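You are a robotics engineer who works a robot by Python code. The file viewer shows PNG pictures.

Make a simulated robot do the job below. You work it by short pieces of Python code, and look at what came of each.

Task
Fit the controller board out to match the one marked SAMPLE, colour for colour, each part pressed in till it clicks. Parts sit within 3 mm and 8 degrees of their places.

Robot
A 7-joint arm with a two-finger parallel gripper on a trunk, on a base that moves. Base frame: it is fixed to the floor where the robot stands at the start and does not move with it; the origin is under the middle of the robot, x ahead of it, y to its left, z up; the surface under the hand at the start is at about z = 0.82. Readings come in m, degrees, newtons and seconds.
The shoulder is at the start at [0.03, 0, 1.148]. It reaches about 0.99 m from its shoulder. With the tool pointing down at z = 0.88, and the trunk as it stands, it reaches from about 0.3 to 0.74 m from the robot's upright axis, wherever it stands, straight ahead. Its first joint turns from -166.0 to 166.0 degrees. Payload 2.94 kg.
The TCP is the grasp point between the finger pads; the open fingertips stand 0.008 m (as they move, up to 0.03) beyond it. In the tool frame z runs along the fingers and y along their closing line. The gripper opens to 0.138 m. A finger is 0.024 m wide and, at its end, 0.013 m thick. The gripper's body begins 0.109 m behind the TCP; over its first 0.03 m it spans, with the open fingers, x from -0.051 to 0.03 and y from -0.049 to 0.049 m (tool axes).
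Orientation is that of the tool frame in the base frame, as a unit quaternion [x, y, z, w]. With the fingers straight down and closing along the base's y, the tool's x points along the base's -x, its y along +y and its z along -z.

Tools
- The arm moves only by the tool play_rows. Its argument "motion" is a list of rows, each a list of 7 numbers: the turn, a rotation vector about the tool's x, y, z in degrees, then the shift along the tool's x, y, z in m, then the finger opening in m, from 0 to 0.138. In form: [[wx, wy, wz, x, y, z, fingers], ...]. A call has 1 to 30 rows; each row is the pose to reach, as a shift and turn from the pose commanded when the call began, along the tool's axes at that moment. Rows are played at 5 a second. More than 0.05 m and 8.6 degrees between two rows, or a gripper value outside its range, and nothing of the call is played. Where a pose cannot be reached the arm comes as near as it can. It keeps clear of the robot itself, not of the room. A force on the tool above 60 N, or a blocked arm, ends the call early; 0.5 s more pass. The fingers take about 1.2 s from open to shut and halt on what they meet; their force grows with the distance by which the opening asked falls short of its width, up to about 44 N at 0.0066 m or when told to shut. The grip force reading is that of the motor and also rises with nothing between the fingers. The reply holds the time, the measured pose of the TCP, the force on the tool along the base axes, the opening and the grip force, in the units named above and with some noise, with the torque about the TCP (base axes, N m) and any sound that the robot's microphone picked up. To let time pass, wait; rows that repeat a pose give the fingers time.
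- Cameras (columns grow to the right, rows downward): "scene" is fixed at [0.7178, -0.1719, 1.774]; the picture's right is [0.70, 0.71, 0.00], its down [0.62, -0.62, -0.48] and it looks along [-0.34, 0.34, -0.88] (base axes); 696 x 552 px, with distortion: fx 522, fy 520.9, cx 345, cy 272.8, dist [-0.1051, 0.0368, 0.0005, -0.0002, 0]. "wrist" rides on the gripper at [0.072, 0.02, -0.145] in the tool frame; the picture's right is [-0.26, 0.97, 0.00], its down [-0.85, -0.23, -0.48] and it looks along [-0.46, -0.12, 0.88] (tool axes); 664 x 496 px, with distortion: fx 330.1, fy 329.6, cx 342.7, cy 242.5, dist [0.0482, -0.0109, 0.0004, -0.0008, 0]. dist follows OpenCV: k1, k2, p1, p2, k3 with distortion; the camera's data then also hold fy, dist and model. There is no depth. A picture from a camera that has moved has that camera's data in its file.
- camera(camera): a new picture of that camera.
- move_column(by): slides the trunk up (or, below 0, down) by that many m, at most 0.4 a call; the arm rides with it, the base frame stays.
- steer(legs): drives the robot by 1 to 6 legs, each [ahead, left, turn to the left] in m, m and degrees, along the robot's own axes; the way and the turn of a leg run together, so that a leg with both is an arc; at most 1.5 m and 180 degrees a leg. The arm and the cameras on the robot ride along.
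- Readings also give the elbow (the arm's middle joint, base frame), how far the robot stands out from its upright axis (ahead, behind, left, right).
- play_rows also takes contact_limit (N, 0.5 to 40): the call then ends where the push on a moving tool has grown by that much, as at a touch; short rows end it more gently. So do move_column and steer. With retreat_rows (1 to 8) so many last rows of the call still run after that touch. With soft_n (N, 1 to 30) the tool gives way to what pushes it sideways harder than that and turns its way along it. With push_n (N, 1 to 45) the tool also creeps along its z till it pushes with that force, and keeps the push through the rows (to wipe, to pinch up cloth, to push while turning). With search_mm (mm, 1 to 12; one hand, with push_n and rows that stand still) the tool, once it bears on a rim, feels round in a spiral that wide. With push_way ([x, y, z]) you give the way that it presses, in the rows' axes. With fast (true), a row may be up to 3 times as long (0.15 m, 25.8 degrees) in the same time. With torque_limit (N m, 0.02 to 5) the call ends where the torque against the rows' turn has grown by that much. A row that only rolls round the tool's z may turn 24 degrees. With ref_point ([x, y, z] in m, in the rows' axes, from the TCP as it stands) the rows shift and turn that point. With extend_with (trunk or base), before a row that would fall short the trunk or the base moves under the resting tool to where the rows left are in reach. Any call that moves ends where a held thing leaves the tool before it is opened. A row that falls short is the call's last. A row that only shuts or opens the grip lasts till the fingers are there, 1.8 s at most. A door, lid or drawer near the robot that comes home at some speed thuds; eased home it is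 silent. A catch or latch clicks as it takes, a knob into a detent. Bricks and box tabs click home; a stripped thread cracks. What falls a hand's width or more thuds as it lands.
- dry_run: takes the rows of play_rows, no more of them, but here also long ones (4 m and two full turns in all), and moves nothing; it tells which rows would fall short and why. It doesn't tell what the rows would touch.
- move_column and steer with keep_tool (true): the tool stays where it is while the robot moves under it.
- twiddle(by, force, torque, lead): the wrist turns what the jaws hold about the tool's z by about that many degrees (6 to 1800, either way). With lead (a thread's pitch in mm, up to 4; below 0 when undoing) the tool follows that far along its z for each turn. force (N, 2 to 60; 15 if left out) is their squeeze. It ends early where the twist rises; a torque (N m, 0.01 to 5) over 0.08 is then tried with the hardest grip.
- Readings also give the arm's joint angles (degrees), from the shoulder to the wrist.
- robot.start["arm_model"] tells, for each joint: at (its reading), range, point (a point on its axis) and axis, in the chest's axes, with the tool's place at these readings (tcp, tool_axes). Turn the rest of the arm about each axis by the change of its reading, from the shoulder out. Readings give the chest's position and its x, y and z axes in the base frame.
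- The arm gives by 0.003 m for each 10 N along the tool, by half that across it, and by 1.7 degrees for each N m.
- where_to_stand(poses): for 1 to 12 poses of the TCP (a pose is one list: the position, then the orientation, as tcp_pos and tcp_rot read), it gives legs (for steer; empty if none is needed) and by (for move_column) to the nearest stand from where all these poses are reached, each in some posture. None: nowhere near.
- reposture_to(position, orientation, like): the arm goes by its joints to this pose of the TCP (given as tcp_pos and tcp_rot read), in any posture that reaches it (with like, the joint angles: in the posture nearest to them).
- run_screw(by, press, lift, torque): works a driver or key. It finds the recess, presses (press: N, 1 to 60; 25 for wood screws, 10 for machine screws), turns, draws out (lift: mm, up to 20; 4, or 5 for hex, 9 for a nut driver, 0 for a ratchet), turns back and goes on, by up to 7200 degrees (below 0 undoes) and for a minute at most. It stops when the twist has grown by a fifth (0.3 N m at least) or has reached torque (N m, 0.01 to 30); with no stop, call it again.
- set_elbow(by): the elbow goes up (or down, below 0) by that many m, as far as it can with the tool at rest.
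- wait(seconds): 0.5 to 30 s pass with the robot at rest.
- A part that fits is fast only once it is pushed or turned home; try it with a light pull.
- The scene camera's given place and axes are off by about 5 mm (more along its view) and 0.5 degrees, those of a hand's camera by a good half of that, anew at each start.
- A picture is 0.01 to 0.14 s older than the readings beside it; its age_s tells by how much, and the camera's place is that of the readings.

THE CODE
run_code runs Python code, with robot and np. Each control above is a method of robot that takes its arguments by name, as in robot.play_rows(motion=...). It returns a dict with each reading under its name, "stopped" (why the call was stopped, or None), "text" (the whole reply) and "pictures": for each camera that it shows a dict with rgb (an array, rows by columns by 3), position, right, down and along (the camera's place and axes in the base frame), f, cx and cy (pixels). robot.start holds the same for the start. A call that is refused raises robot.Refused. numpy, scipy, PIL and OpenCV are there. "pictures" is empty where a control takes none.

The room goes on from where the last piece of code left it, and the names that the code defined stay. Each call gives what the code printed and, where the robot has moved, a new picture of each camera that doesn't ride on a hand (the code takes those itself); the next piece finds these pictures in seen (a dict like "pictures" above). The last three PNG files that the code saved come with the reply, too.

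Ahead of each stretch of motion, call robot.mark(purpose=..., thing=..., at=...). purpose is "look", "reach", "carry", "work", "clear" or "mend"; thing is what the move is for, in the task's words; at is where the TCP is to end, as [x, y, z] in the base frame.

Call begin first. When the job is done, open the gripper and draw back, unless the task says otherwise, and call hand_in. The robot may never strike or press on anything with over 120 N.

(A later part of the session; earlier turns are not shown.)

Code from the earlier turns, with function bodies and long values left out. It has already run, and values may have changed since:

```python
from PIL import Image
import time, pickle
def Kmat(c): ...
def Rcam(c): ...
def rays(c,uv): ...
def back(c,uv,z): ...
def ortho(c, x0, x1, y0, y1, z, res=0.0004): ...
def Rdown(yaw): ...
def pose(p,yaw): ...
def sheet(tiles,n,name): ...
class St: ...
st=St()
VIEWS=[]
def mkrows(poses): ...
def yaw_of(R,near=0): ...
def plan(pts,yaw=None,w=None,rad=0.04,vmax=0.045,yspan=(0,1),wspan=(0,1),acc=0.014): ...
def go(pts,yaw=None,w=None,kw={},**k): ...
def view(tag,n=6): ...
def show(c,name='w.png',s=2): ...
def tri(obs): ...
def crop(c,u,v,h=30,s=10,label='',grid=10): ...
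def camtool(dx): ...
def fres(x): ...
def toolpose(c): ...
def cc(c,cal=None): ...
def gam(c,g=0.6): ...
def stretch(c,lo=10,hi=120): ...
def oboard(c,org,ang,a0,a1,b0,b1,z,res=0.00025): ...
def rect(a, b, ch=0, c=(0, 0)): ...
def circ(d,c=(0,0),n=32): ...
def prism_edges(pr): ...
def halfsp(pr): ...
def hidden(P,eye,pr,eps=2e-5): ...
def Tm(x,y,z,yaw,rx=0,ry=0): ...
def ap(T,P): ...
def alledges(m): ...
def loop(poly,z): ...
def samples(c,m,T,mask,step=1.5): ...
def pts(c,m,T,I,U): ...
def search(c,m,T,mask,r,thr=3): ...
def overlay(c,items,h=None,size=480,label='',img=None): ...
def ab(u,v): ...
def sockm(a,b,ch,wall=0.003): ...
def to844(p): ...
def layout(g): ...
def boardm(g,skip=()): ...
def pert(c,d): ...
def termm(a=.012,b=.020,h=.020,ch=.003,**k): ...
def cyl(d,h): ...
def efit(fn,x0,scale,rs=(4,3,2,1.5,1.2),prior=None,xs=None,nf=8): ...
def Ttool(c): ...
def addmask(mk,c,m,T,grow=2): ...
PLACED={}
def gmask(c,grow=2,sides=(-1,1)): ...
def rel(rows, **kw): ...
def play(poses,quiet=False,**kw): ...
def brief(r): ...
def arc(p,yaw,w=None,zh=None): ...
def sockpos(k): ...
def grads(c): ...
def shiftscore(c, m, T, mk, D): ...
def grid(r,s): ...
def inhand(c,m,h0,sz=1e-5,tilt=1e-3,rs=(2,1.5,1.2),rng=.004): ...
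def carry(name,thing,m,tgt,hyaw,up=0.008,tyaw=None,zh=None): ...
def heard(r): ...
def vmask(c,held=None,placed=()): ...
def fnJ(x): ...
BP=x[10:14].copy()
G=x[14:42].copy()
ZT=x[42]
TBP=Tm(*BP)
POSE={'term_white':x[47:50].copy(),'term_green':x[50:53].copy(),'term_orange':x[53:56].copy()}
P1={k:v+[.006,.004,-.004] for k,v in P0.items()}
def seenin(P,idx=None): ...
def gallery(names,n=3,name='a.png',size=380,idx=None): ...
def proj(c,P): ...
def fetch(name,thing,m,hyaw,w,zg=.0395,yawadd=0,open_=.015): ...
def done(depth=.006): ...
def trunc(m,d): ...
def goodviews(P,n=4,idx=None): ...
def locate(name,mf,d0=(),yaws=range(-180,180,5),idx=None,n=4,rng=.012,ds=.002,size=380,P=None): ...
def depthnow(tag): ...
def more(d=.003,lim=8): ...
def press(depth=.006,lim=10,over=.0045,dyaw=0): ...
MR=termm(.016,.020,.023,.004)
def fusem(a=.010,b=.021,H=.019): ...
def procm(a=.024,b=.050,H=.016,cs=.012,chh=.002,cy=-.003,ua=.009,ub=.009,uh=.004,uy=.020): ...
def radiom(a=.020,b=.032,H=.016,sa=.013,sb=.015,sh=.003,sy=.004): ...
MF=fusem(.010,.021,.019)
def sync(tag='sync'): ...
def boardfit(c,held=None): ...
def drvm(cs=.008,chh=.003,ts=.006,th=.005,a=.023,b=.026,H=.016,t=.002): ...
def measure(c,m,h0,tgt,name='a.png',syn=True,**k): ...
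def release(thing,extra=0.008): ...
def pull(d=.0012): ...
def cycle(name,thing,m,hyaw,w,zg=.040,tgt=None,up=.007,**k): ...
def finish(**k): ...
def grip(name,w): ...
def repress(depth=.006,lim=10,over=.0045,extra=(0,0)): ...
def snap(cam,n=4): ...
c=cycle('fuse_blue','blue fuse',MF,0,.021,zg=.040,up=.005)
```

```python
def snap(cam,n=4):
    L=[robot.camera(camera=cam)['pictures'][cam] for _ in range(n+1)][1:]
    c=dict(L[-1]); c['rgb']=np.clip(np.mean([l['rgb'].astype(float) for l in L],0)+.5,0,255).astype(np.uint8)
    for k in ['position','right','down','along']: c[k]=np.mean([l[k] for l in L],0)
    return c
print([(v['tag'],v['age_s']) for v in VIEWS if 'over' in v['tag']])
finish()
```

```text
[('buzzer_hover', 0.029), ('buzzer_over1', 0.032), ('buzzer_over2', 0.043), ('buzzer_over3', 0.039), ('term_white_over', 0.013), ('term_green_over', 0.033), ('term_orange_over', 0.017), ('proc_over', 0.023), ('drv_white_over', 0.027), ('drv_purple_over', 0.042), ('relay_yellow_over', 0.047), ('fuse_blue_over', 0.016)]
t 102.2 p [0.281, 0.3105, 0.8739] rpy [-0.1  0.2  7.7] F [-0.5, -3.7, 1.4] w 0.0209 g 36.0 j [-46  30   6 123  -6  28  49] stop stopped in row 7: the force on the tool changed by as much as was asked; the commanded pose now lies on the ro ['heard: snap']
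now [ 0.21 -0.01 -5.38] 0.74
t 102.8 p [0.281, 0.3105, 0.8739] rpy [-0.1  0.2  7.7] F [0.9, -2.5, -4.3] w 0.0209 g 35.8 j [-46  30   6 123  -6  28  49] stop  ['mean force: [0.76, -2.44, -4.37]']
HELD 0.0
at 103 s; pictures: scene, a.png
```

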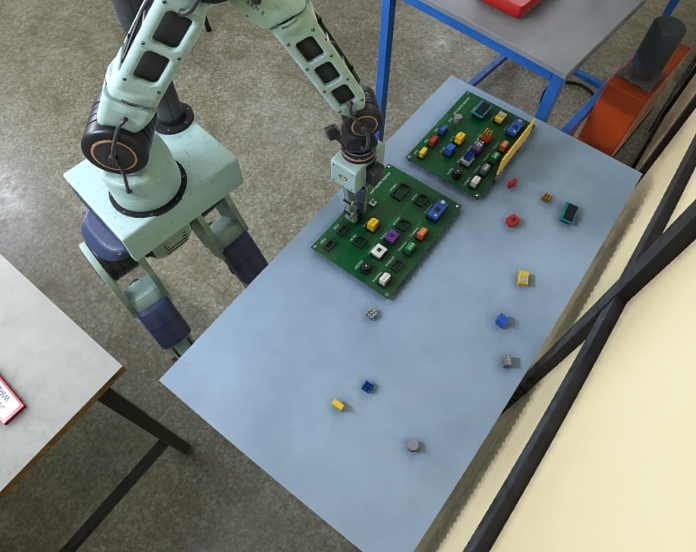

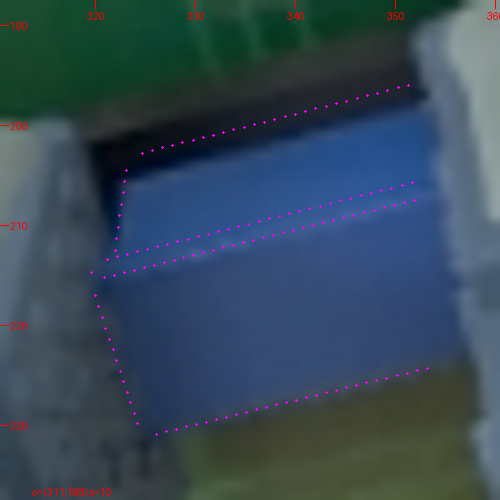

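```python
POSE['fuse_yellow'][2]-=180; print(POSE['fuse_yellow'])
done(); release('blue fuse')
c=cycle('fuse_yellow','yellow fuse',MF,-90,.010,zg=.0392,up=.005)
```

```text
[  0.54737275  -0.00759649 -79.25799248]
t 103.8 p [0.281, 0.3104, 0.874] rpy [0.  0.2 7.7] F [0.0, -0.7, -0.4] w 0.0282 g 0.0 j [-46  30   6 123  -6  27  49] stop  ['mean force: [-0.04, -0.27, 0.4]']
t 107.2 p [0.548, -0.0087, 0.86] rpy [ 0.   0.1 10.8] F [1.2, 0.4, -0.3] w 0.0256 g 0.1 j [  2  44   2  98  -2  38 -10] stop  []
pre [ -0.27   1.3  -39.2 ] -90.2 0.81
t 107.9 p [0.5483, -0.0073, 0.8595] rpy [ 0.   0.1 10.8] F [-0.5, -0.2, 0.1] w 0.0101 g 43.3 j [  2  44   2  98  -2  38 -10] stop  ['mean force: [0.14, 0.12, -0.11]']
hz -40.5 tool-cmd [ 0.02 -0.47  1.63] cam-tcp [-0.76 -1.41  1.18]
at grip [ -0.68   0.26 -40.5 ] -89.37 0.86
t 111.3 p [0.2926, 0.2208, 0.882] rpy [ 0.2 -0.1 97.5] F [0.6, 0.3, -0.1] w 0.0101 g 44.0 j [-19  26  23 134 -23  25 -36] stop  []
inhand [ -0.77   0.32 -40.5 ] [-89.67  -0.     0.  ] 0.74 | board [-0.75  1.01  0.77] [-0.03  0.03 -0.03] 0.81 289 | err [-0.91  0.81  3.1 ] [0.07 0.22 0.35] | true-cmd [-0.82  0.73 -1.9 ]
at 111 s; pictures: scene, pre.png, w.png, g.png
```

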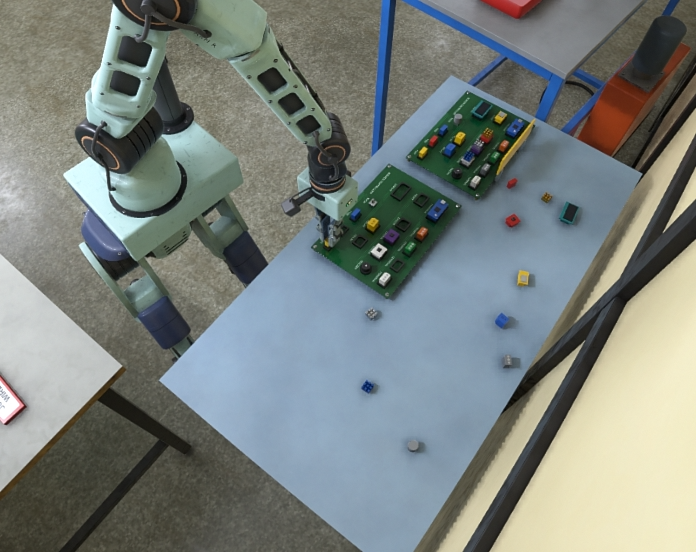

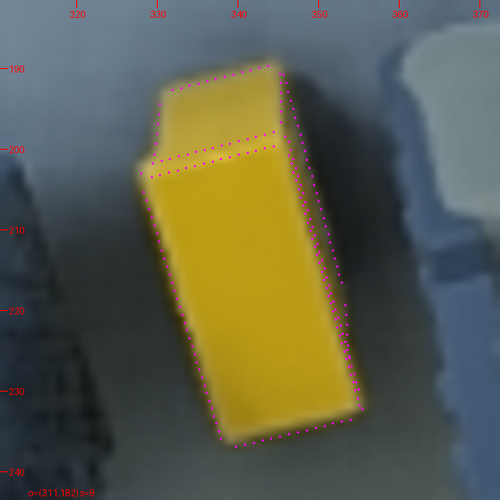

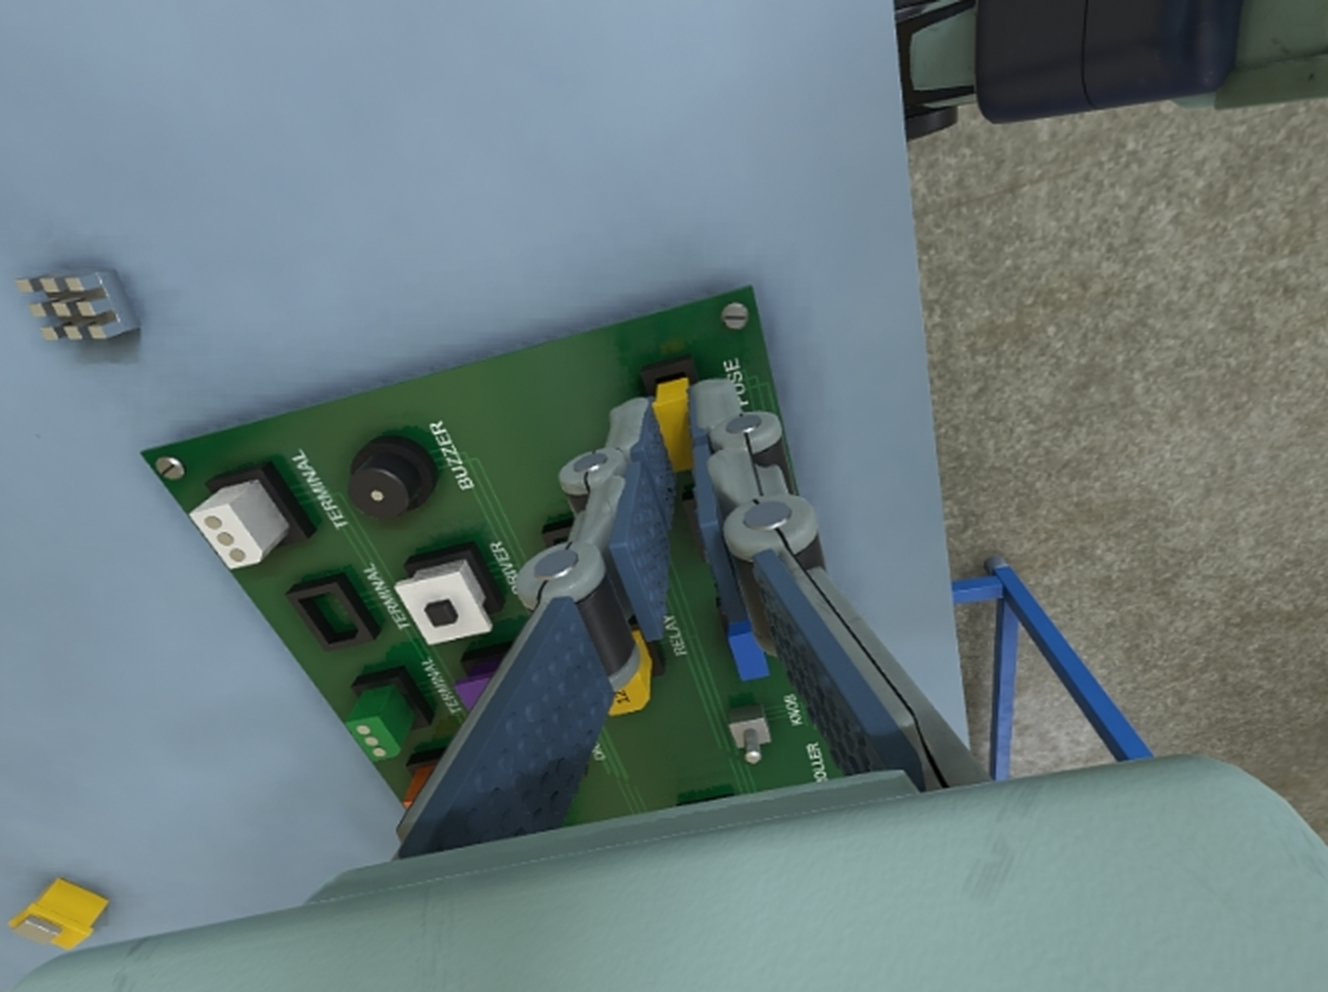

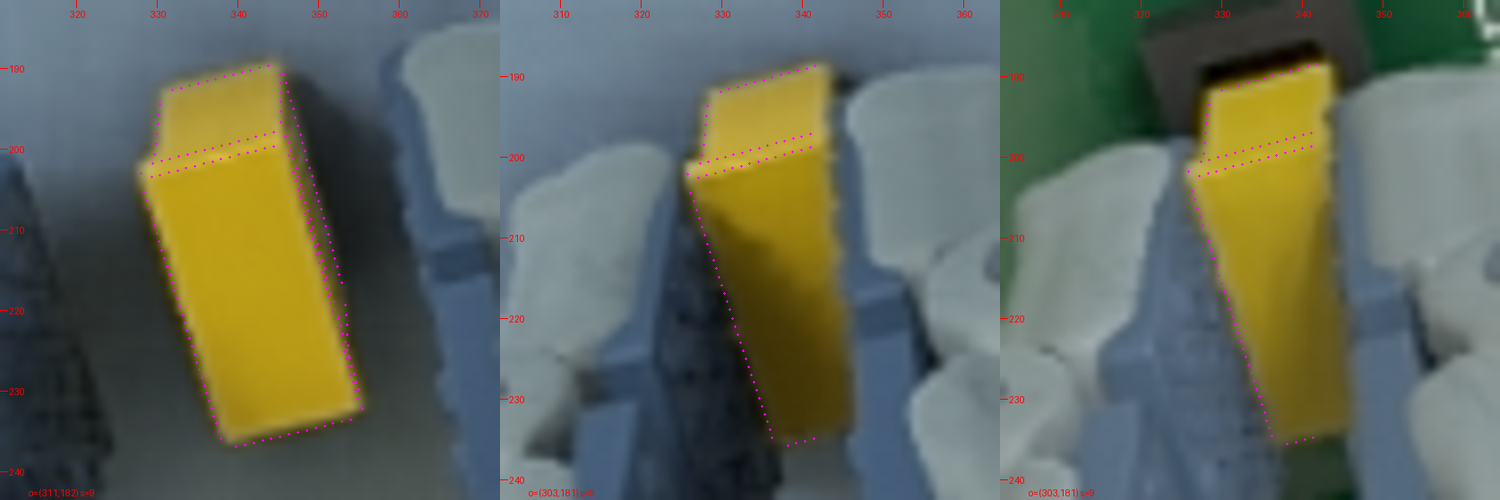

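```python
print([(j,v['tag']) for j,v in enumerate(VIEWS) if 'over' in v['tag']])
BF={}
saved=dict(PLACED); order=list(saved)
for j,npl in [(3,0),(4,0),(9,1),(13,2),(17,3),(22,4),(27,5),(32,6),(37,7),(43,8)]:
    PLACED.clear(); PLACED.update({k:saved[k] for k in order[:npl]})
    v=VIEWS[j]; held=(dict(prisms=[(rect(.05 if 'proc' in v['tag'] else .03,.03),0,.025)]),Ttool(v)@Tm(0,0,-.041,0)); b,ib,fb=boardfit(v,held); BF[j]=fb; print(j,v['tag'],ib['good'],ib['n'])
PLACED.clear(); PLACED.update(saved)
def outl(x): return loop(np.array([(x[1],x[2]),(x[1],x[3]),(x[0],x[3]),(x[0],x[2])]),x[4])
fn=lambda x:[(f[0],dict(lines=outl(x)),f[2],f[3]) for f in BF.values()]
def split(L,n=12): return np.array([(a+(b-a)*i/n,a+(b-a)*(i+1)/n) for a,b in L for i in range(n)])
f=BF[9]; Ti=np.linalg.inv(f[2]); print(ap(Ti,back(f[0],[(285.5,169.5),(641,69)],f[2][2,3]-.006))); f=BF[17]; Ti=np.linalg.inv(f[2]); Q=ap(Ti,back(f[0],[(349.5,345.5),(617,294.5)],f[2][2,3]-.006)); print(Q)
f=BF[9]; Q0=ap(np.linalg.inv(f[2]),back(f[0],[(285.5,169.5),(641,69)],f[2][2,3]-.006))
fn=lambda x:[(f[0],dict(lines=split(outl(x))),f[2],f[3]) for f in BF.values()]
OUT,i=efit(fn,[Q[1,0],Q[0,0],Q0[:,1].mean(),Q[:,1].mean(),-.006],[.002]*5,rs=(3,2,1.2)); print((OUT*1000).round(2),i['good'],i['med'])
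def potm(x): return dict(prisms=[(rect(x[2],x[2],0,x[:2]),-.006,x[3]),(circ(x[4],x[:2]),x[3],x[5])],lines=loop(circ(x[6],x[:2],20),x[7]),occ=[(circ(x[6],x[:2]),x[3],x[7])])
def inboard(f):
    c=dict(f[0]); Ti=np.linalg.inv(f[2]); c['position']=ap(Ti,c['position'])
    for k in('right','down','along'): c[k]=Ti[:3,:3]@c[k]
    return c
X,_=tri([(inboard(BF[17]),(585.5,157.3)),(inboard(BF[32]),(166.8,166.3)),(inboard(BF[4]),(620,190.3))]); print(X,_)
fn=lambda x:[(BF[j][0],potm(x),BF[j][2],BF[j][3]) for j in(4,17,32,37,43,9)]
POT,i=efit(fn,[X[0],X[1],.014,.002,.006,X[2]-.001,.0045,X[2]],[.002]*8,rs=(3,2,1.2)); print((POT*1000).round(2),i['good'])
sheet([overlay(f[0],[f[1:]],size=450) for f in fn(POT)],3,'b.png')
```

```text
[(1, 'buzzer_hover'), (3, 'buzzer_over1'), (4, 'buzzer_over2'), (5, 'buzzer_over3'), (9, 'term_white_over'), (13, 'term_green_over'), (17, 'term_orange_over'), (22, 'proc_over'), (27, 'drv_white_over'), (32, 'drv_purple_over'), (37, 'relay_yellow_over'), (43, 'fuse_blue_over'), (48, 'fuse_yellow_over')]
3 buzzer_over1 0.79 1343
4 buzzer_over2 0.83 1615
9 term_white_over 0.87 877
13 term_green_over 0.8 1775
17 term_orange_over 0.81 1504
22 proc_over 0.84 769
27 drv_white_over 0.82 1600
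32 drv_purple_over 0.81 864
37 relay_yellow_over 0.79 1147
43 fuse_blue_over 0.74 706
[[ 0.0742474  -0.02739467 -0.00599519]
 [-0.12443922 -0.02665236 -0.00602674]]
[[ 0.07498812  0.26130895 -0.00570407]
 [-0.12477543  0.2623717  -0.0056884 ]]
[-124.85   74.97  -26.97  262.89   -6.27] 0.9 0.1
[-0.08515301  0.14297473  0.0132546 ] [array([-0.3,  0. ]), array([0.2, 0.1]), array([ 0.5, -0.1])]
[-85.05 142.98  14.04   1.85   5.9   13.07   5.99  13.1 ] 1.2
at 111 s; pictures: b.png
```

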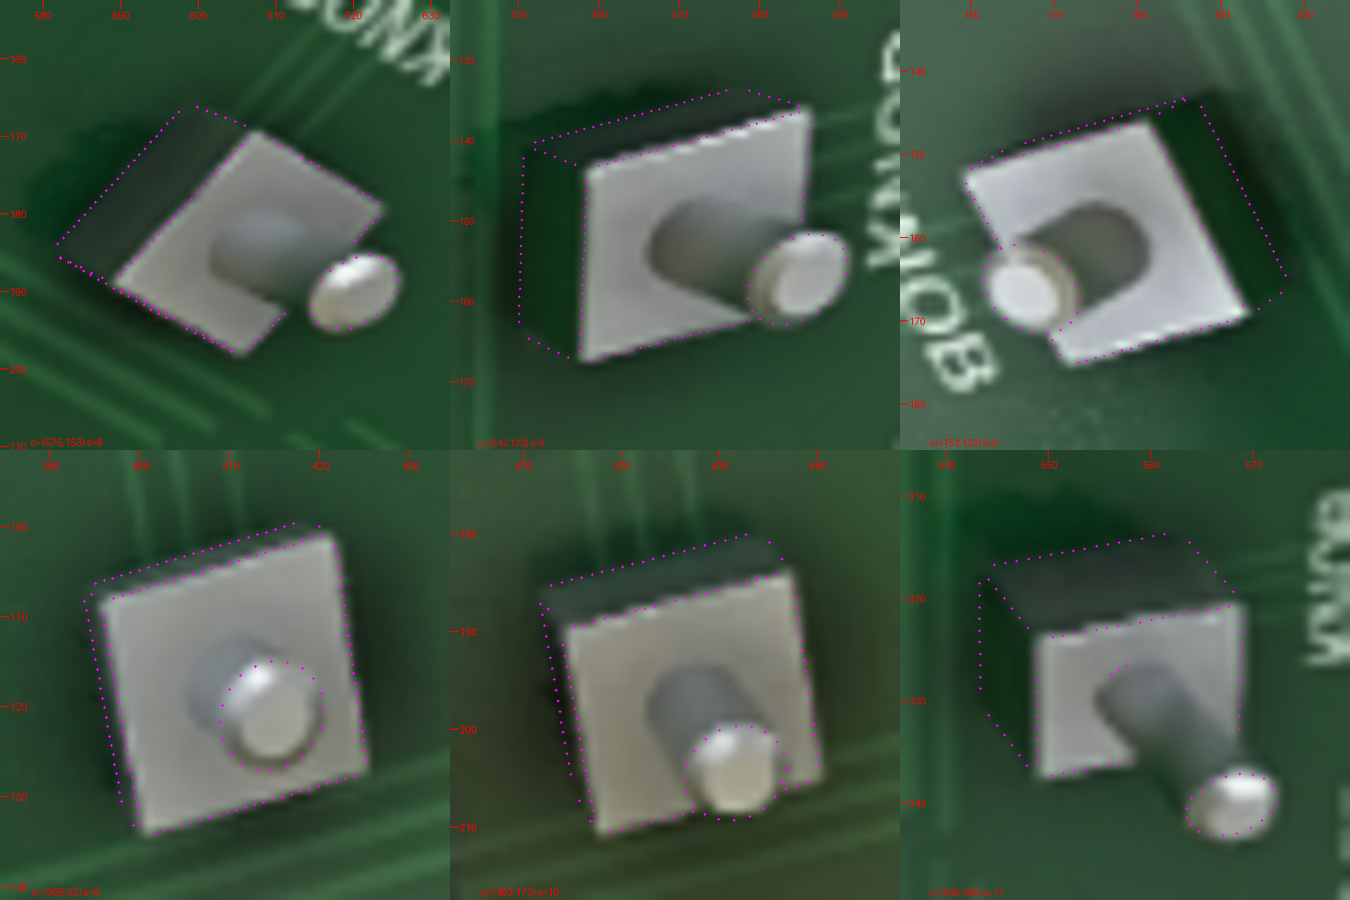

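```python
BM=dict(lines=np.r_[boardm(G)['lines'],split(outl(OUT),16)])
def boardfit(c,held=None,rs=(2.5,1.5,1.2)):
    k=cc(c); mk=gmask(c)
    if held: addmask(mk,k,*held)
    for n,(m,T) in PLACED.items(): addmask(mk,k,trunc(m,.006) if T[2,3]<0 else m,TBP@T,1)
    m=BM; p=toolpose(c)[0]; O=Tm(p[0],p[1],BP[2],0); Oi=np.linalg.inv(O)@TBP
    fn=lambda x:[(k,m,O@Tm(*x)@Oi,mk)]; best=None
    for d in [(0,0),(.0015,0),(-.0015,0),(0,.0015),(0,-.0015)]:
        x,i=efit(fn,np.zeros(6),[.002,.002,.001,.3,.07,.07],rs=rs,xs=[*d,0,0,0,0])
        if best is None or i['good']>best[1]['good']: best=(x,i)
        if i['good']>.79: break
    x,i=best; return x,i,fn(x)[0]
st.e,st.ang,st.h=measure(c,MF,st.h,sockpos('fuse_yellow'))
finish()
```

```text
inhand [ -0.77   0.32 -40.5 ] [-89.69  -0.     0.  ] 0.74 | board [-0.72  0.9   0.79] [0.01 0.08 0.  ] 0.85 598 | err [-0.92  0.93  3.07] [0.01 0.2  0.28] | true-cmd [-0.03  0.11 -0.03]
t 113.3 p [0.2936, 0.2204, 0.875] rpy [ 0.1  0.1 97.5] F [-2.3, -1.2, 0.5] w 0.0101 g 43.9 j [-21  27  21 133 -25  24 -35] stop stopped in row 6: the force on the tool changed by as much as was asked; the commanded pose now lies on the ro ['heard: snap']
now [-0.03  0.35 -5.61] 0.86
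t 114.0 p [0.2936, 0.2203, 0.875] rpy [ 0.1 -0.1 97.5] F [-2.6, 1.1, -2.6] w 0.0101 g 44.5 j [-20  27  22 134 -24  23 -35] stop  ['mean force: [-2.63, 1.09, -3.11]']
HELD 0.0
at 114 s; pictures: scene, a.png
```

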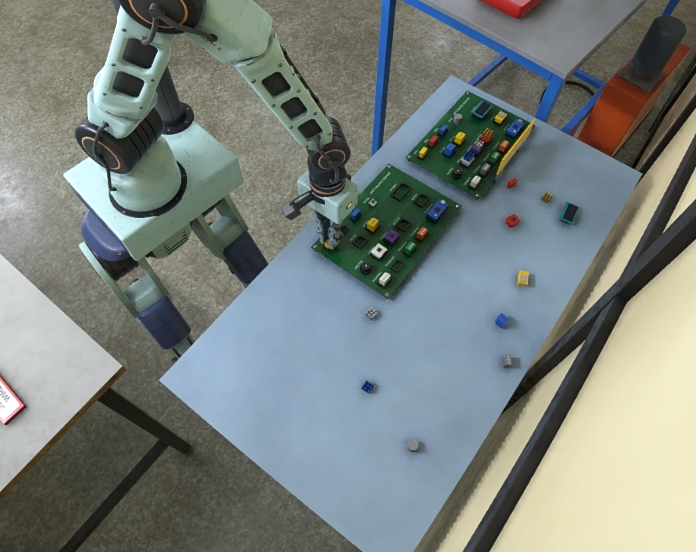

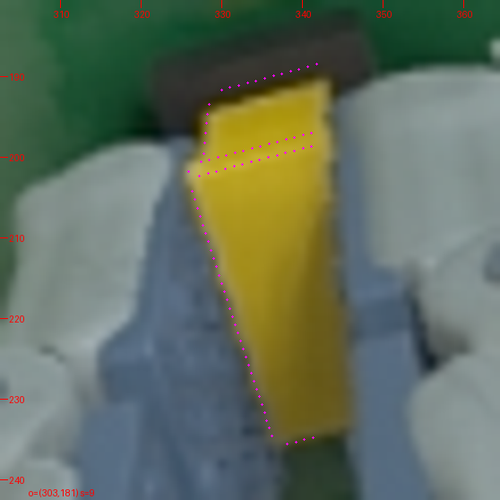

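```python
done()
def hsm(a=.018,hb=.008,H=.017,pw=.0036,pp=.007):
    return dict(prisms=[(rect(a,a),0,hb)]+[(rect(pw,pw,0,(i*pp,j*pp)),hb,H) for i in(-1,0,1) for j in(-1,0,1)])
T=locate('hs_silver',hsm,(.017,.008,.017,.0036,.0065),range(0,90,4))+locate('hs_blue',hsm,(.017,.008,.017,.0036,.0065),range(0,90,4))+locate('knob',cyl,(.018,.018),[0])
sheet(T,4,'b.png')
S=snap('scene',10); crop(S,472,146,62,11).save('c.png')
```

```text
hs_silver [41, 10, 21, 49] score 117.2 [(105.6, 0)] pose [0.4621 0.1701] 84.5 dims [16.6  8.1 15.2  3.4  6.7] good 0.59
hs_blue [46, 41, 15, 30] score 109.7 [(106.9, 84)] pose [0.5598 0.058 ] 10.0 dims [16.8  7.5 15.8  3.4  6.6] good 0.5
knob [20, 41, 30, 0] score 74.9 [] pose [0.6921 0.0354] -3.8 dims [18.7 15.9] good 0.86
at 114 s; pictures: b.png, c.png
```

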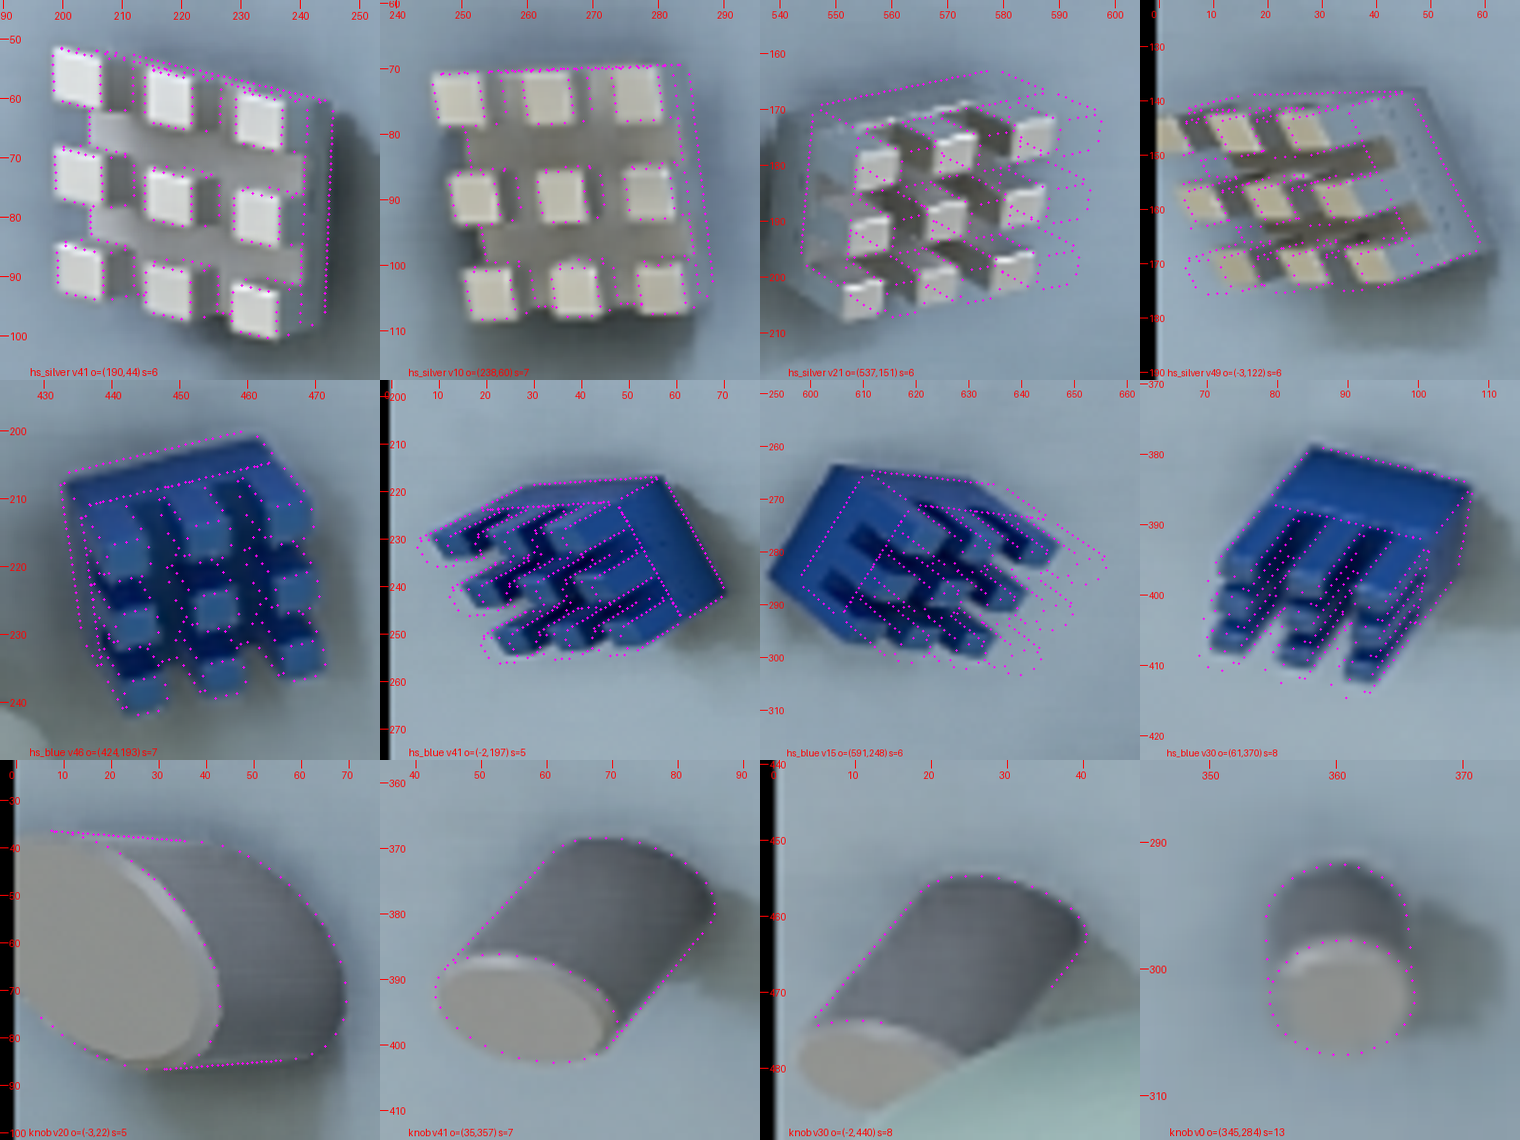

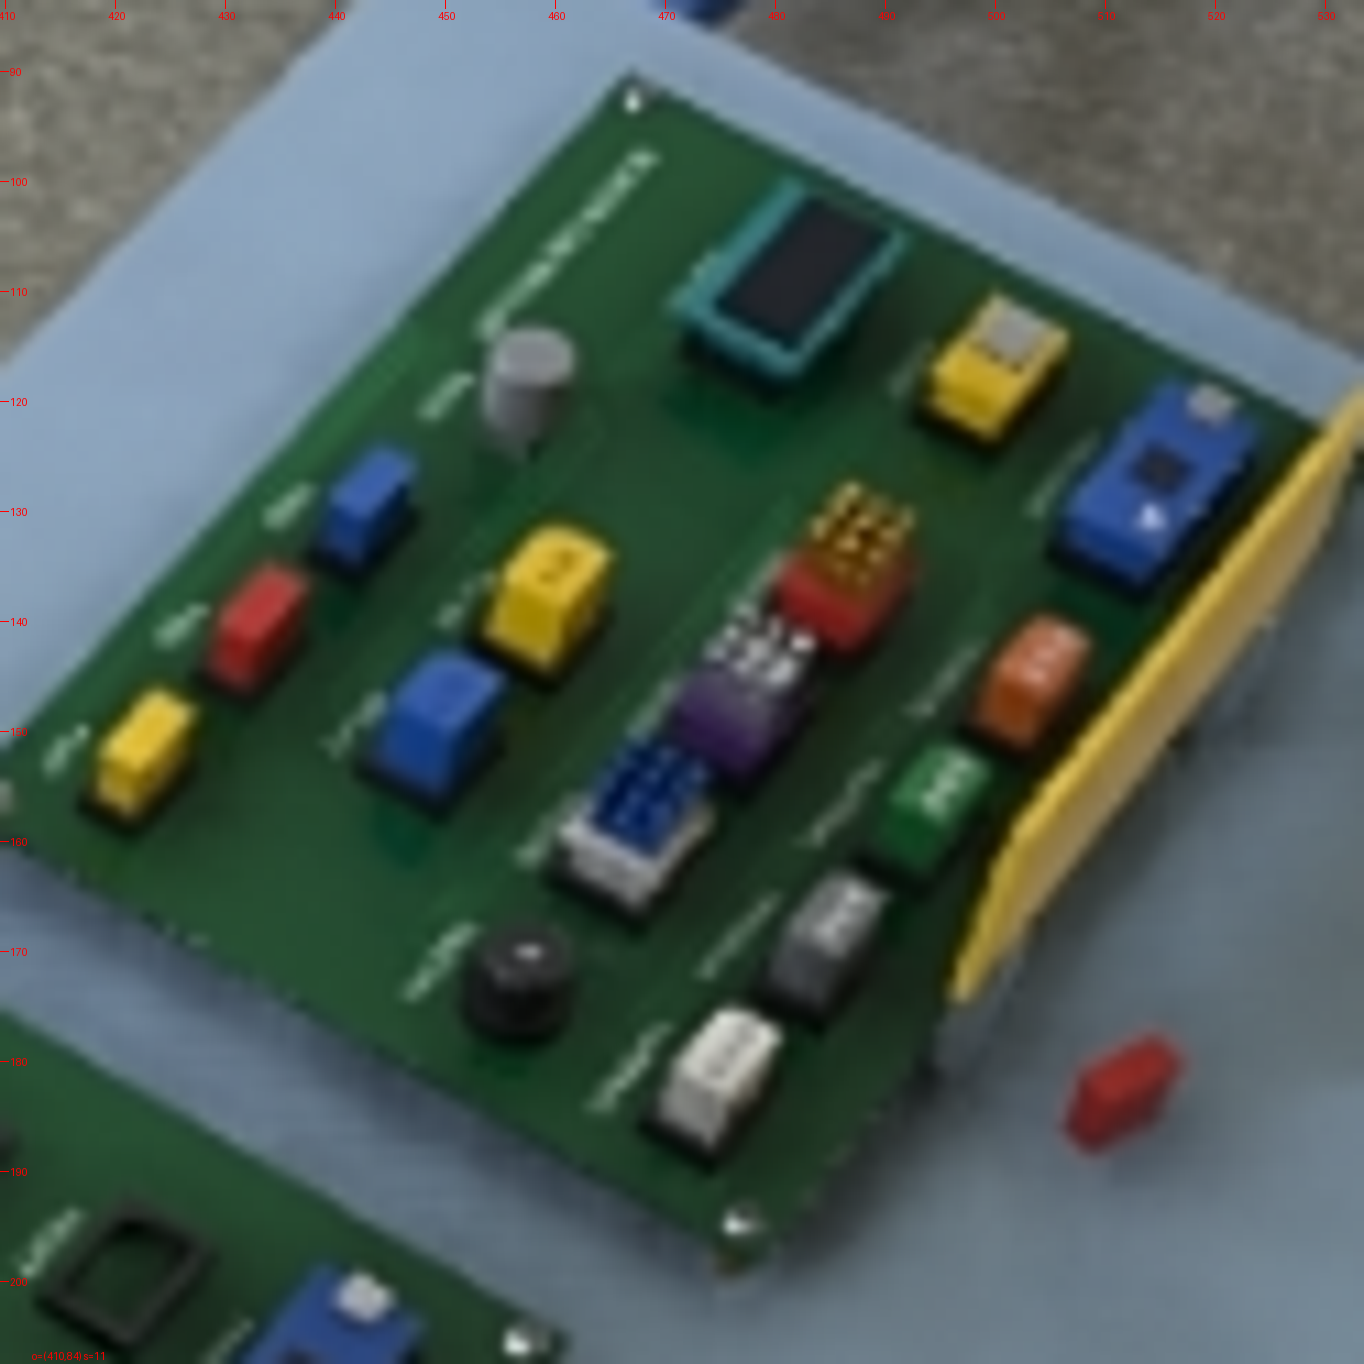

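```python
def refine(name,mf,d0=(),idx=None,n=4,size=380,rng=.004):
    q=POSE[name]; J=goodviews(P1[name],n,idx); MK=[gmask(VIEWS[j]) for j in J]; m=mf(*d0); D=grid(rng,.0004); nd=len(d0)
    S=[D[shiftscore(cc(VIEWS[j]),m,Tm(q[0],q[1],ZT,q[2]),mk,D).argmax()][:2]+q[:2] for j,mk in zip(J,MK)]
    def fn(x):
        m=mf(*x[1:1+nd]); return [(cc(VIEWS[j]),m,Tm(*x[1+nd+2*a:3+nd+2*a],ZT,x[0]),MK[a]) for a,j in enumerate(J)]
    x,i=efit(fn,np.r_[q[2],d0,np.ravel(S)],np.r_[5,np.full(nd+2*len(J),.002)],rs=(2,1.5,1.2)); XY=x[1+nd:].reshape(-1,2)
    print(name,J,'yaw',x[0].round(1),'dims',(x[1:1+nd]*1000).round(2),'xy',(XY*1000).round(1).tolist(),i['good']); POSE[name]=np.r_[XY.mean(0),x[0]]
    T=[overlay(f[0],[f[1:]],size=size,label=f'{name} v{j}',img=gam(f[0],.8)) for f,j in zip(fn(x),J)]
    return T+[Image.new('RGB',(size,size))]*(n-len(T))
def hsm(a=.017,b=.017,hb=.007,H=.015,pw=.0035):
    return dict(prisms=[(rect(a,b),0,hb)]+[(rect(pw,pw,0,(i*(a-pw)/2*.999,j*(b-pw)/2*.999)),hb,H) for i in(-1,0,1) for j in(-1,0,1)])
T=refine('hs_silver',hsm,(.017,.017,.007,.0145,.0035))+refine('hs_blue',hsm,(.017,.017,.007,.0145,.0035))+refine('knob',cyl,(.0187,.016)); sheet(T,4,'b.png')
```

```text
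hs_silver [41, 10, 21, 49] yaw 84.4 dims [16.91 16.83  6.67 13.88  3.49] xy [[462.4, 170.3], [462.8, 169.7], [464.1, 169.2], [461.8, 170.7]] 0.73
hs_blue [21, 46, 41, 15] yaw 10.0 dims [16.82 16.84  7.3  13.87  3.5 ] xy [[560.7, 57.4], [560.6, 57.3], [559.7, 58.4], [560.1, 55.4]] 0.72
knob [20, 41, 30, 0] yaw -5.7 dims [18.76 15.9 ] xy [[692.4, 35.3], [692.1, 36.3], [692.2, 35.8], [691.2, 34.5]] 0.87
at 114 s; pictures: b.png
```

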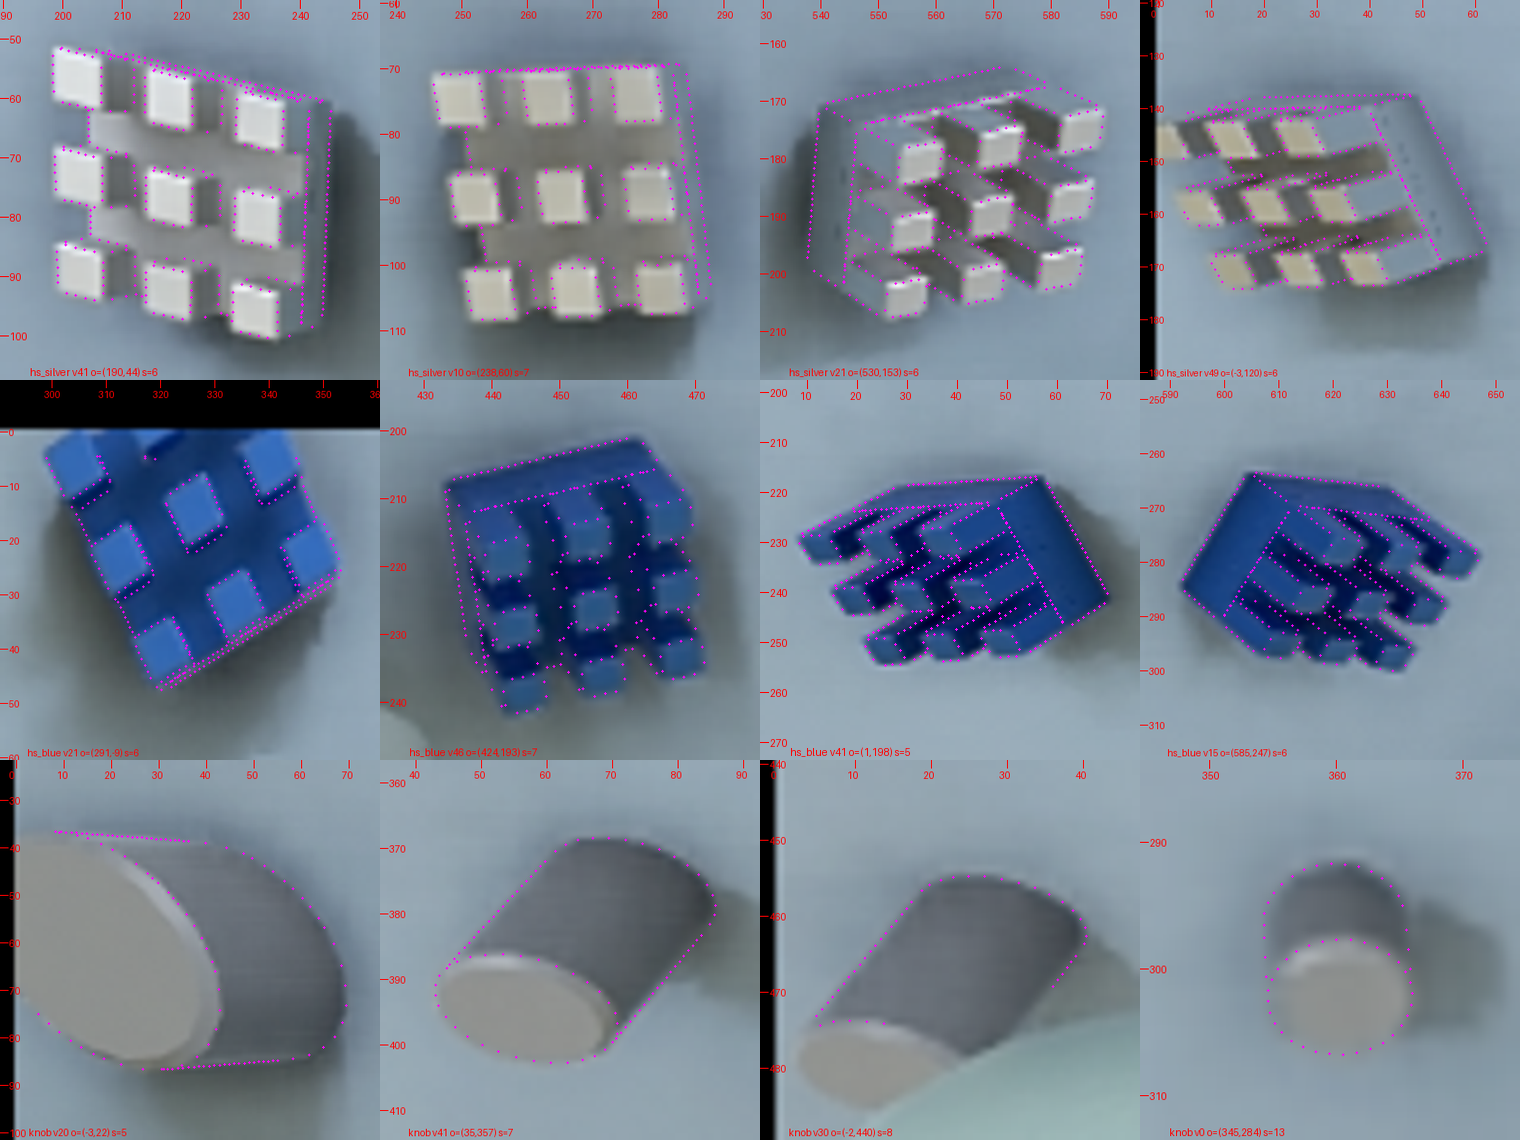

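```python
MH=hsm(.0169,.0169,.007,.014,.0035); MK_=cyl(.0188,.016)
def when(name): return max(j for j,v in enumerate(VIEWS) if v['tag'].startswith(name+'_in'))
def bfit(j):
    if j not in BF:
        saved=dict(PLACED); keep={k:v for k,v in saved.items() if when(k)<j}; PLACED.clear(); PLACED.update(keep)
        try:
            v=VIEWS[j]; held=(dict(prisms=[(rect(.052 if v['tag'][:4] in('proc','disp') else .03,.03),0,.025)]),Ttool(v)@Tm(0,0,-.041,0)); b,ib,fb=boardfit(v,held if '_' in v['tag'] else None); BF[j]=fb
        finally: PLACED.clear(); PLACED.update(saved)
    return BF[j]
def verify(name,n=4,size=300,tags=('over','final')):
    m,T=PLACED[name]; mm=trunc(m,.006) if T[2,3]<0 else m
    idx=[j for j,v in enumerate(VIEWS) if j>when(name) and any(t in v['tag'] for t in tags)]
    J=goodviews(ap(TBP@T,[0,0,.012]),n,idx)
    if not J: print(name,'no view'); return []
    MKs=[]
    for j in J:
        mk=gmask(VIEWS[j]); f=bfit(j); dn=np.linalg.norm(ap(f[2]@T,[0,0,.01])-f[0]['position'])
        for k,(m2,T2) in PLACED.items():
            if k!=name and when(k)<j and np.linalg.norm(ap(f[2]@T2,[0,0,.01])-f[0]['position'])<dn: addmask(mk,f[0],m2,f[2]@T2,1)
        MKs.append(mk)
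    fn=lambda x:[(bfit(j)[0],mm,bfit(j)[2]@T@Tm(*x),mk) for j,mk in zip(J,MKs)]
    x,i=efit(fn,np.zeros(4),[.002,.002,.003,3],rs=(3,2,1.2)); print(name,J,(x[:3]*1000).round(2),x[3].round(1),i['good'])
    return [overlay(f[0],[f[1:]],size=size,label=f'{name} v{j}',img=gam(f[0],.8)) for f,j in zip(fn(x),J)]
T=[]
for k in list(PLACED): T+=verify(k)[:1]
sheet(T,5,'b.png')
```

```text
buzzer [13, 9, 48, 37] [-0.1  -0.06  0.69] -0.1 0.49
term_white [13, 48] [-0.13 -0.01  1.17] -0.2 0.72
term_green [17, 32, 48] [-0.07 -0.01  1.09] -0.4 0.68
term_orange [22, 32, 27] [-0.09 -0.01  1.15] -0.4 0.74
proc [27, 37, 43] [-0.17 -0.01  1.18] 0.4 0.58
drv_white [48] [-0.76 -0.7   2.12] -0.3 0.63
drv_purple no view
relay_yellow no view
fuse_blue no view
fuse_yellow no view
at 114 s; pictures: b.png
```

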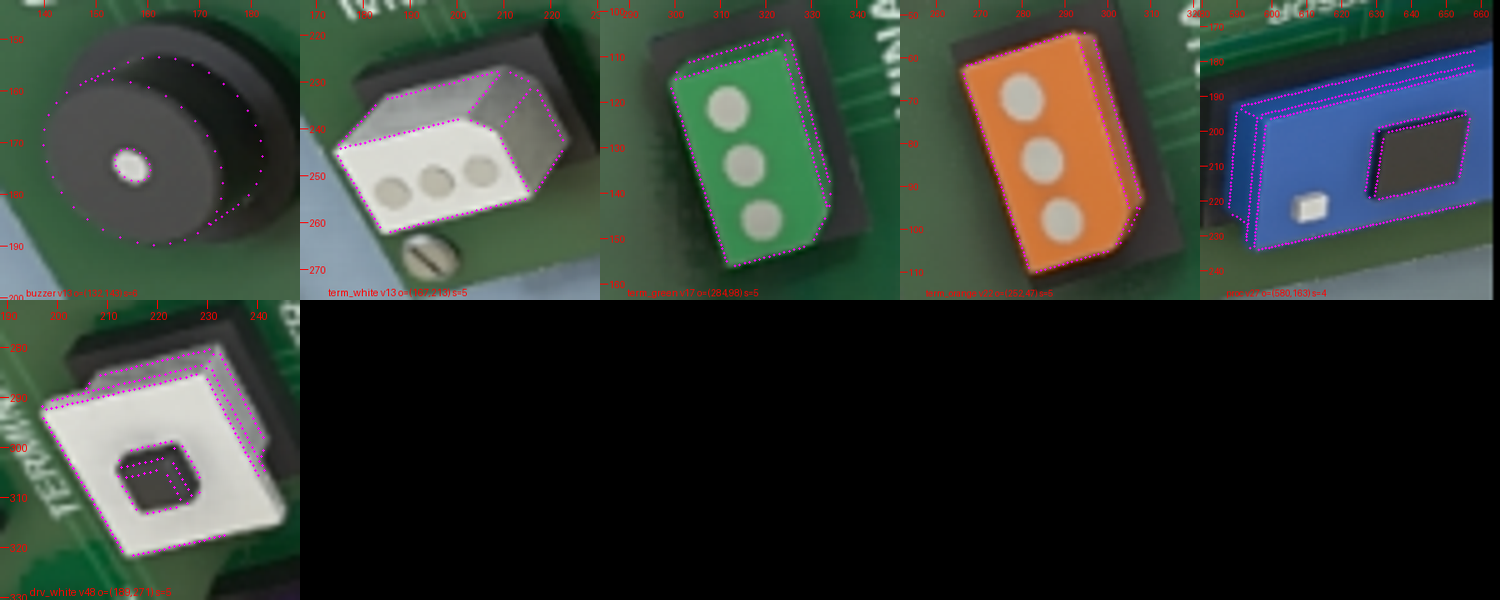

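```python
ZT+=.0006
for k,(m,T) in PLACED.items(): T[2,3]=-.005
done.__defaults__=(.005,); press.__defaults__=(.005,10,.005,0); repress.__defaults__=(.005,10,.005,(0,0))
release('yellow fuse',.009)
c=cycle('hs_silver','silver heat sink',MH,0,.017,zg=.0345,tgt=sockpos('drv_purple')+[0,0,.016],up=.0055) if False else None
POSE['hs_silver'][2]-=90
c=cycle('hs_silver','silver heat sink',MH,-90,.017,zg=.034,tgt=sockpos('drv_purple')+[0,0,.016],up=.0055)
```

```text
t 115.0 p [0.2938, 0.2205, 0.8751] rpy [ 0.   0.  97.5] F [-0.4, -0.3, -0.2] w 0.0184 g 0.1 j [-21  27  21 134 -25  23 -35] stop  ['mean force: [-0.33, -0.05, 0.15]']
t 117.4 p [0.4642, 0.171, 0.856] rpy [-0.   0.2 84.6] F [1.3, 0.8, 0.3] w 0.0315 g 0.1 j [ -7  40  18 109 -21  34 -46] stop  []
pre [ -1.8    2.89 -34.  ] -90.5 0.71
t 118.2 p [0.4641, 0.1707, 0.8563] rpy [-0.   0.2 84.6] F [-0.4, -0.1, -0.1] w 0.0172 g 40.0 j [ -7  40  18 109 -21  34 -46] stop  ['mean force: [-0.26, 0.19, -0.05]']
hz -35.49 tool-cmd [1.1  0.34 1.86] cam-tcp [ 0.57 -0.77 -0.78]
at grip [ -0.98   0.47 -35.49] -90.22 0.71
t 120.6 p [0.3764, 0.3248, 0.8967] rpy [ 0.3  0.2 97.6] F [0.6, 0.7, -0.4] w 0.0172 g 40.3 j [-24  37  24 107 -22  40 -36] stop  []
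inhand [ -0.89   0.42 -35.49] [-90.25  -0.    -0.  ] 0.77 | board [-1.42 -0.35  0.64] [-0.09 -0.01 -0.04] 0.78 1422 | err [0.55 0.1  6.06] [-0.19  0.28 -0.32] | true-cmd [0.61 0.22 0.55]
at 121 s; pictures: scene, pre.png, w.png, g.png
```

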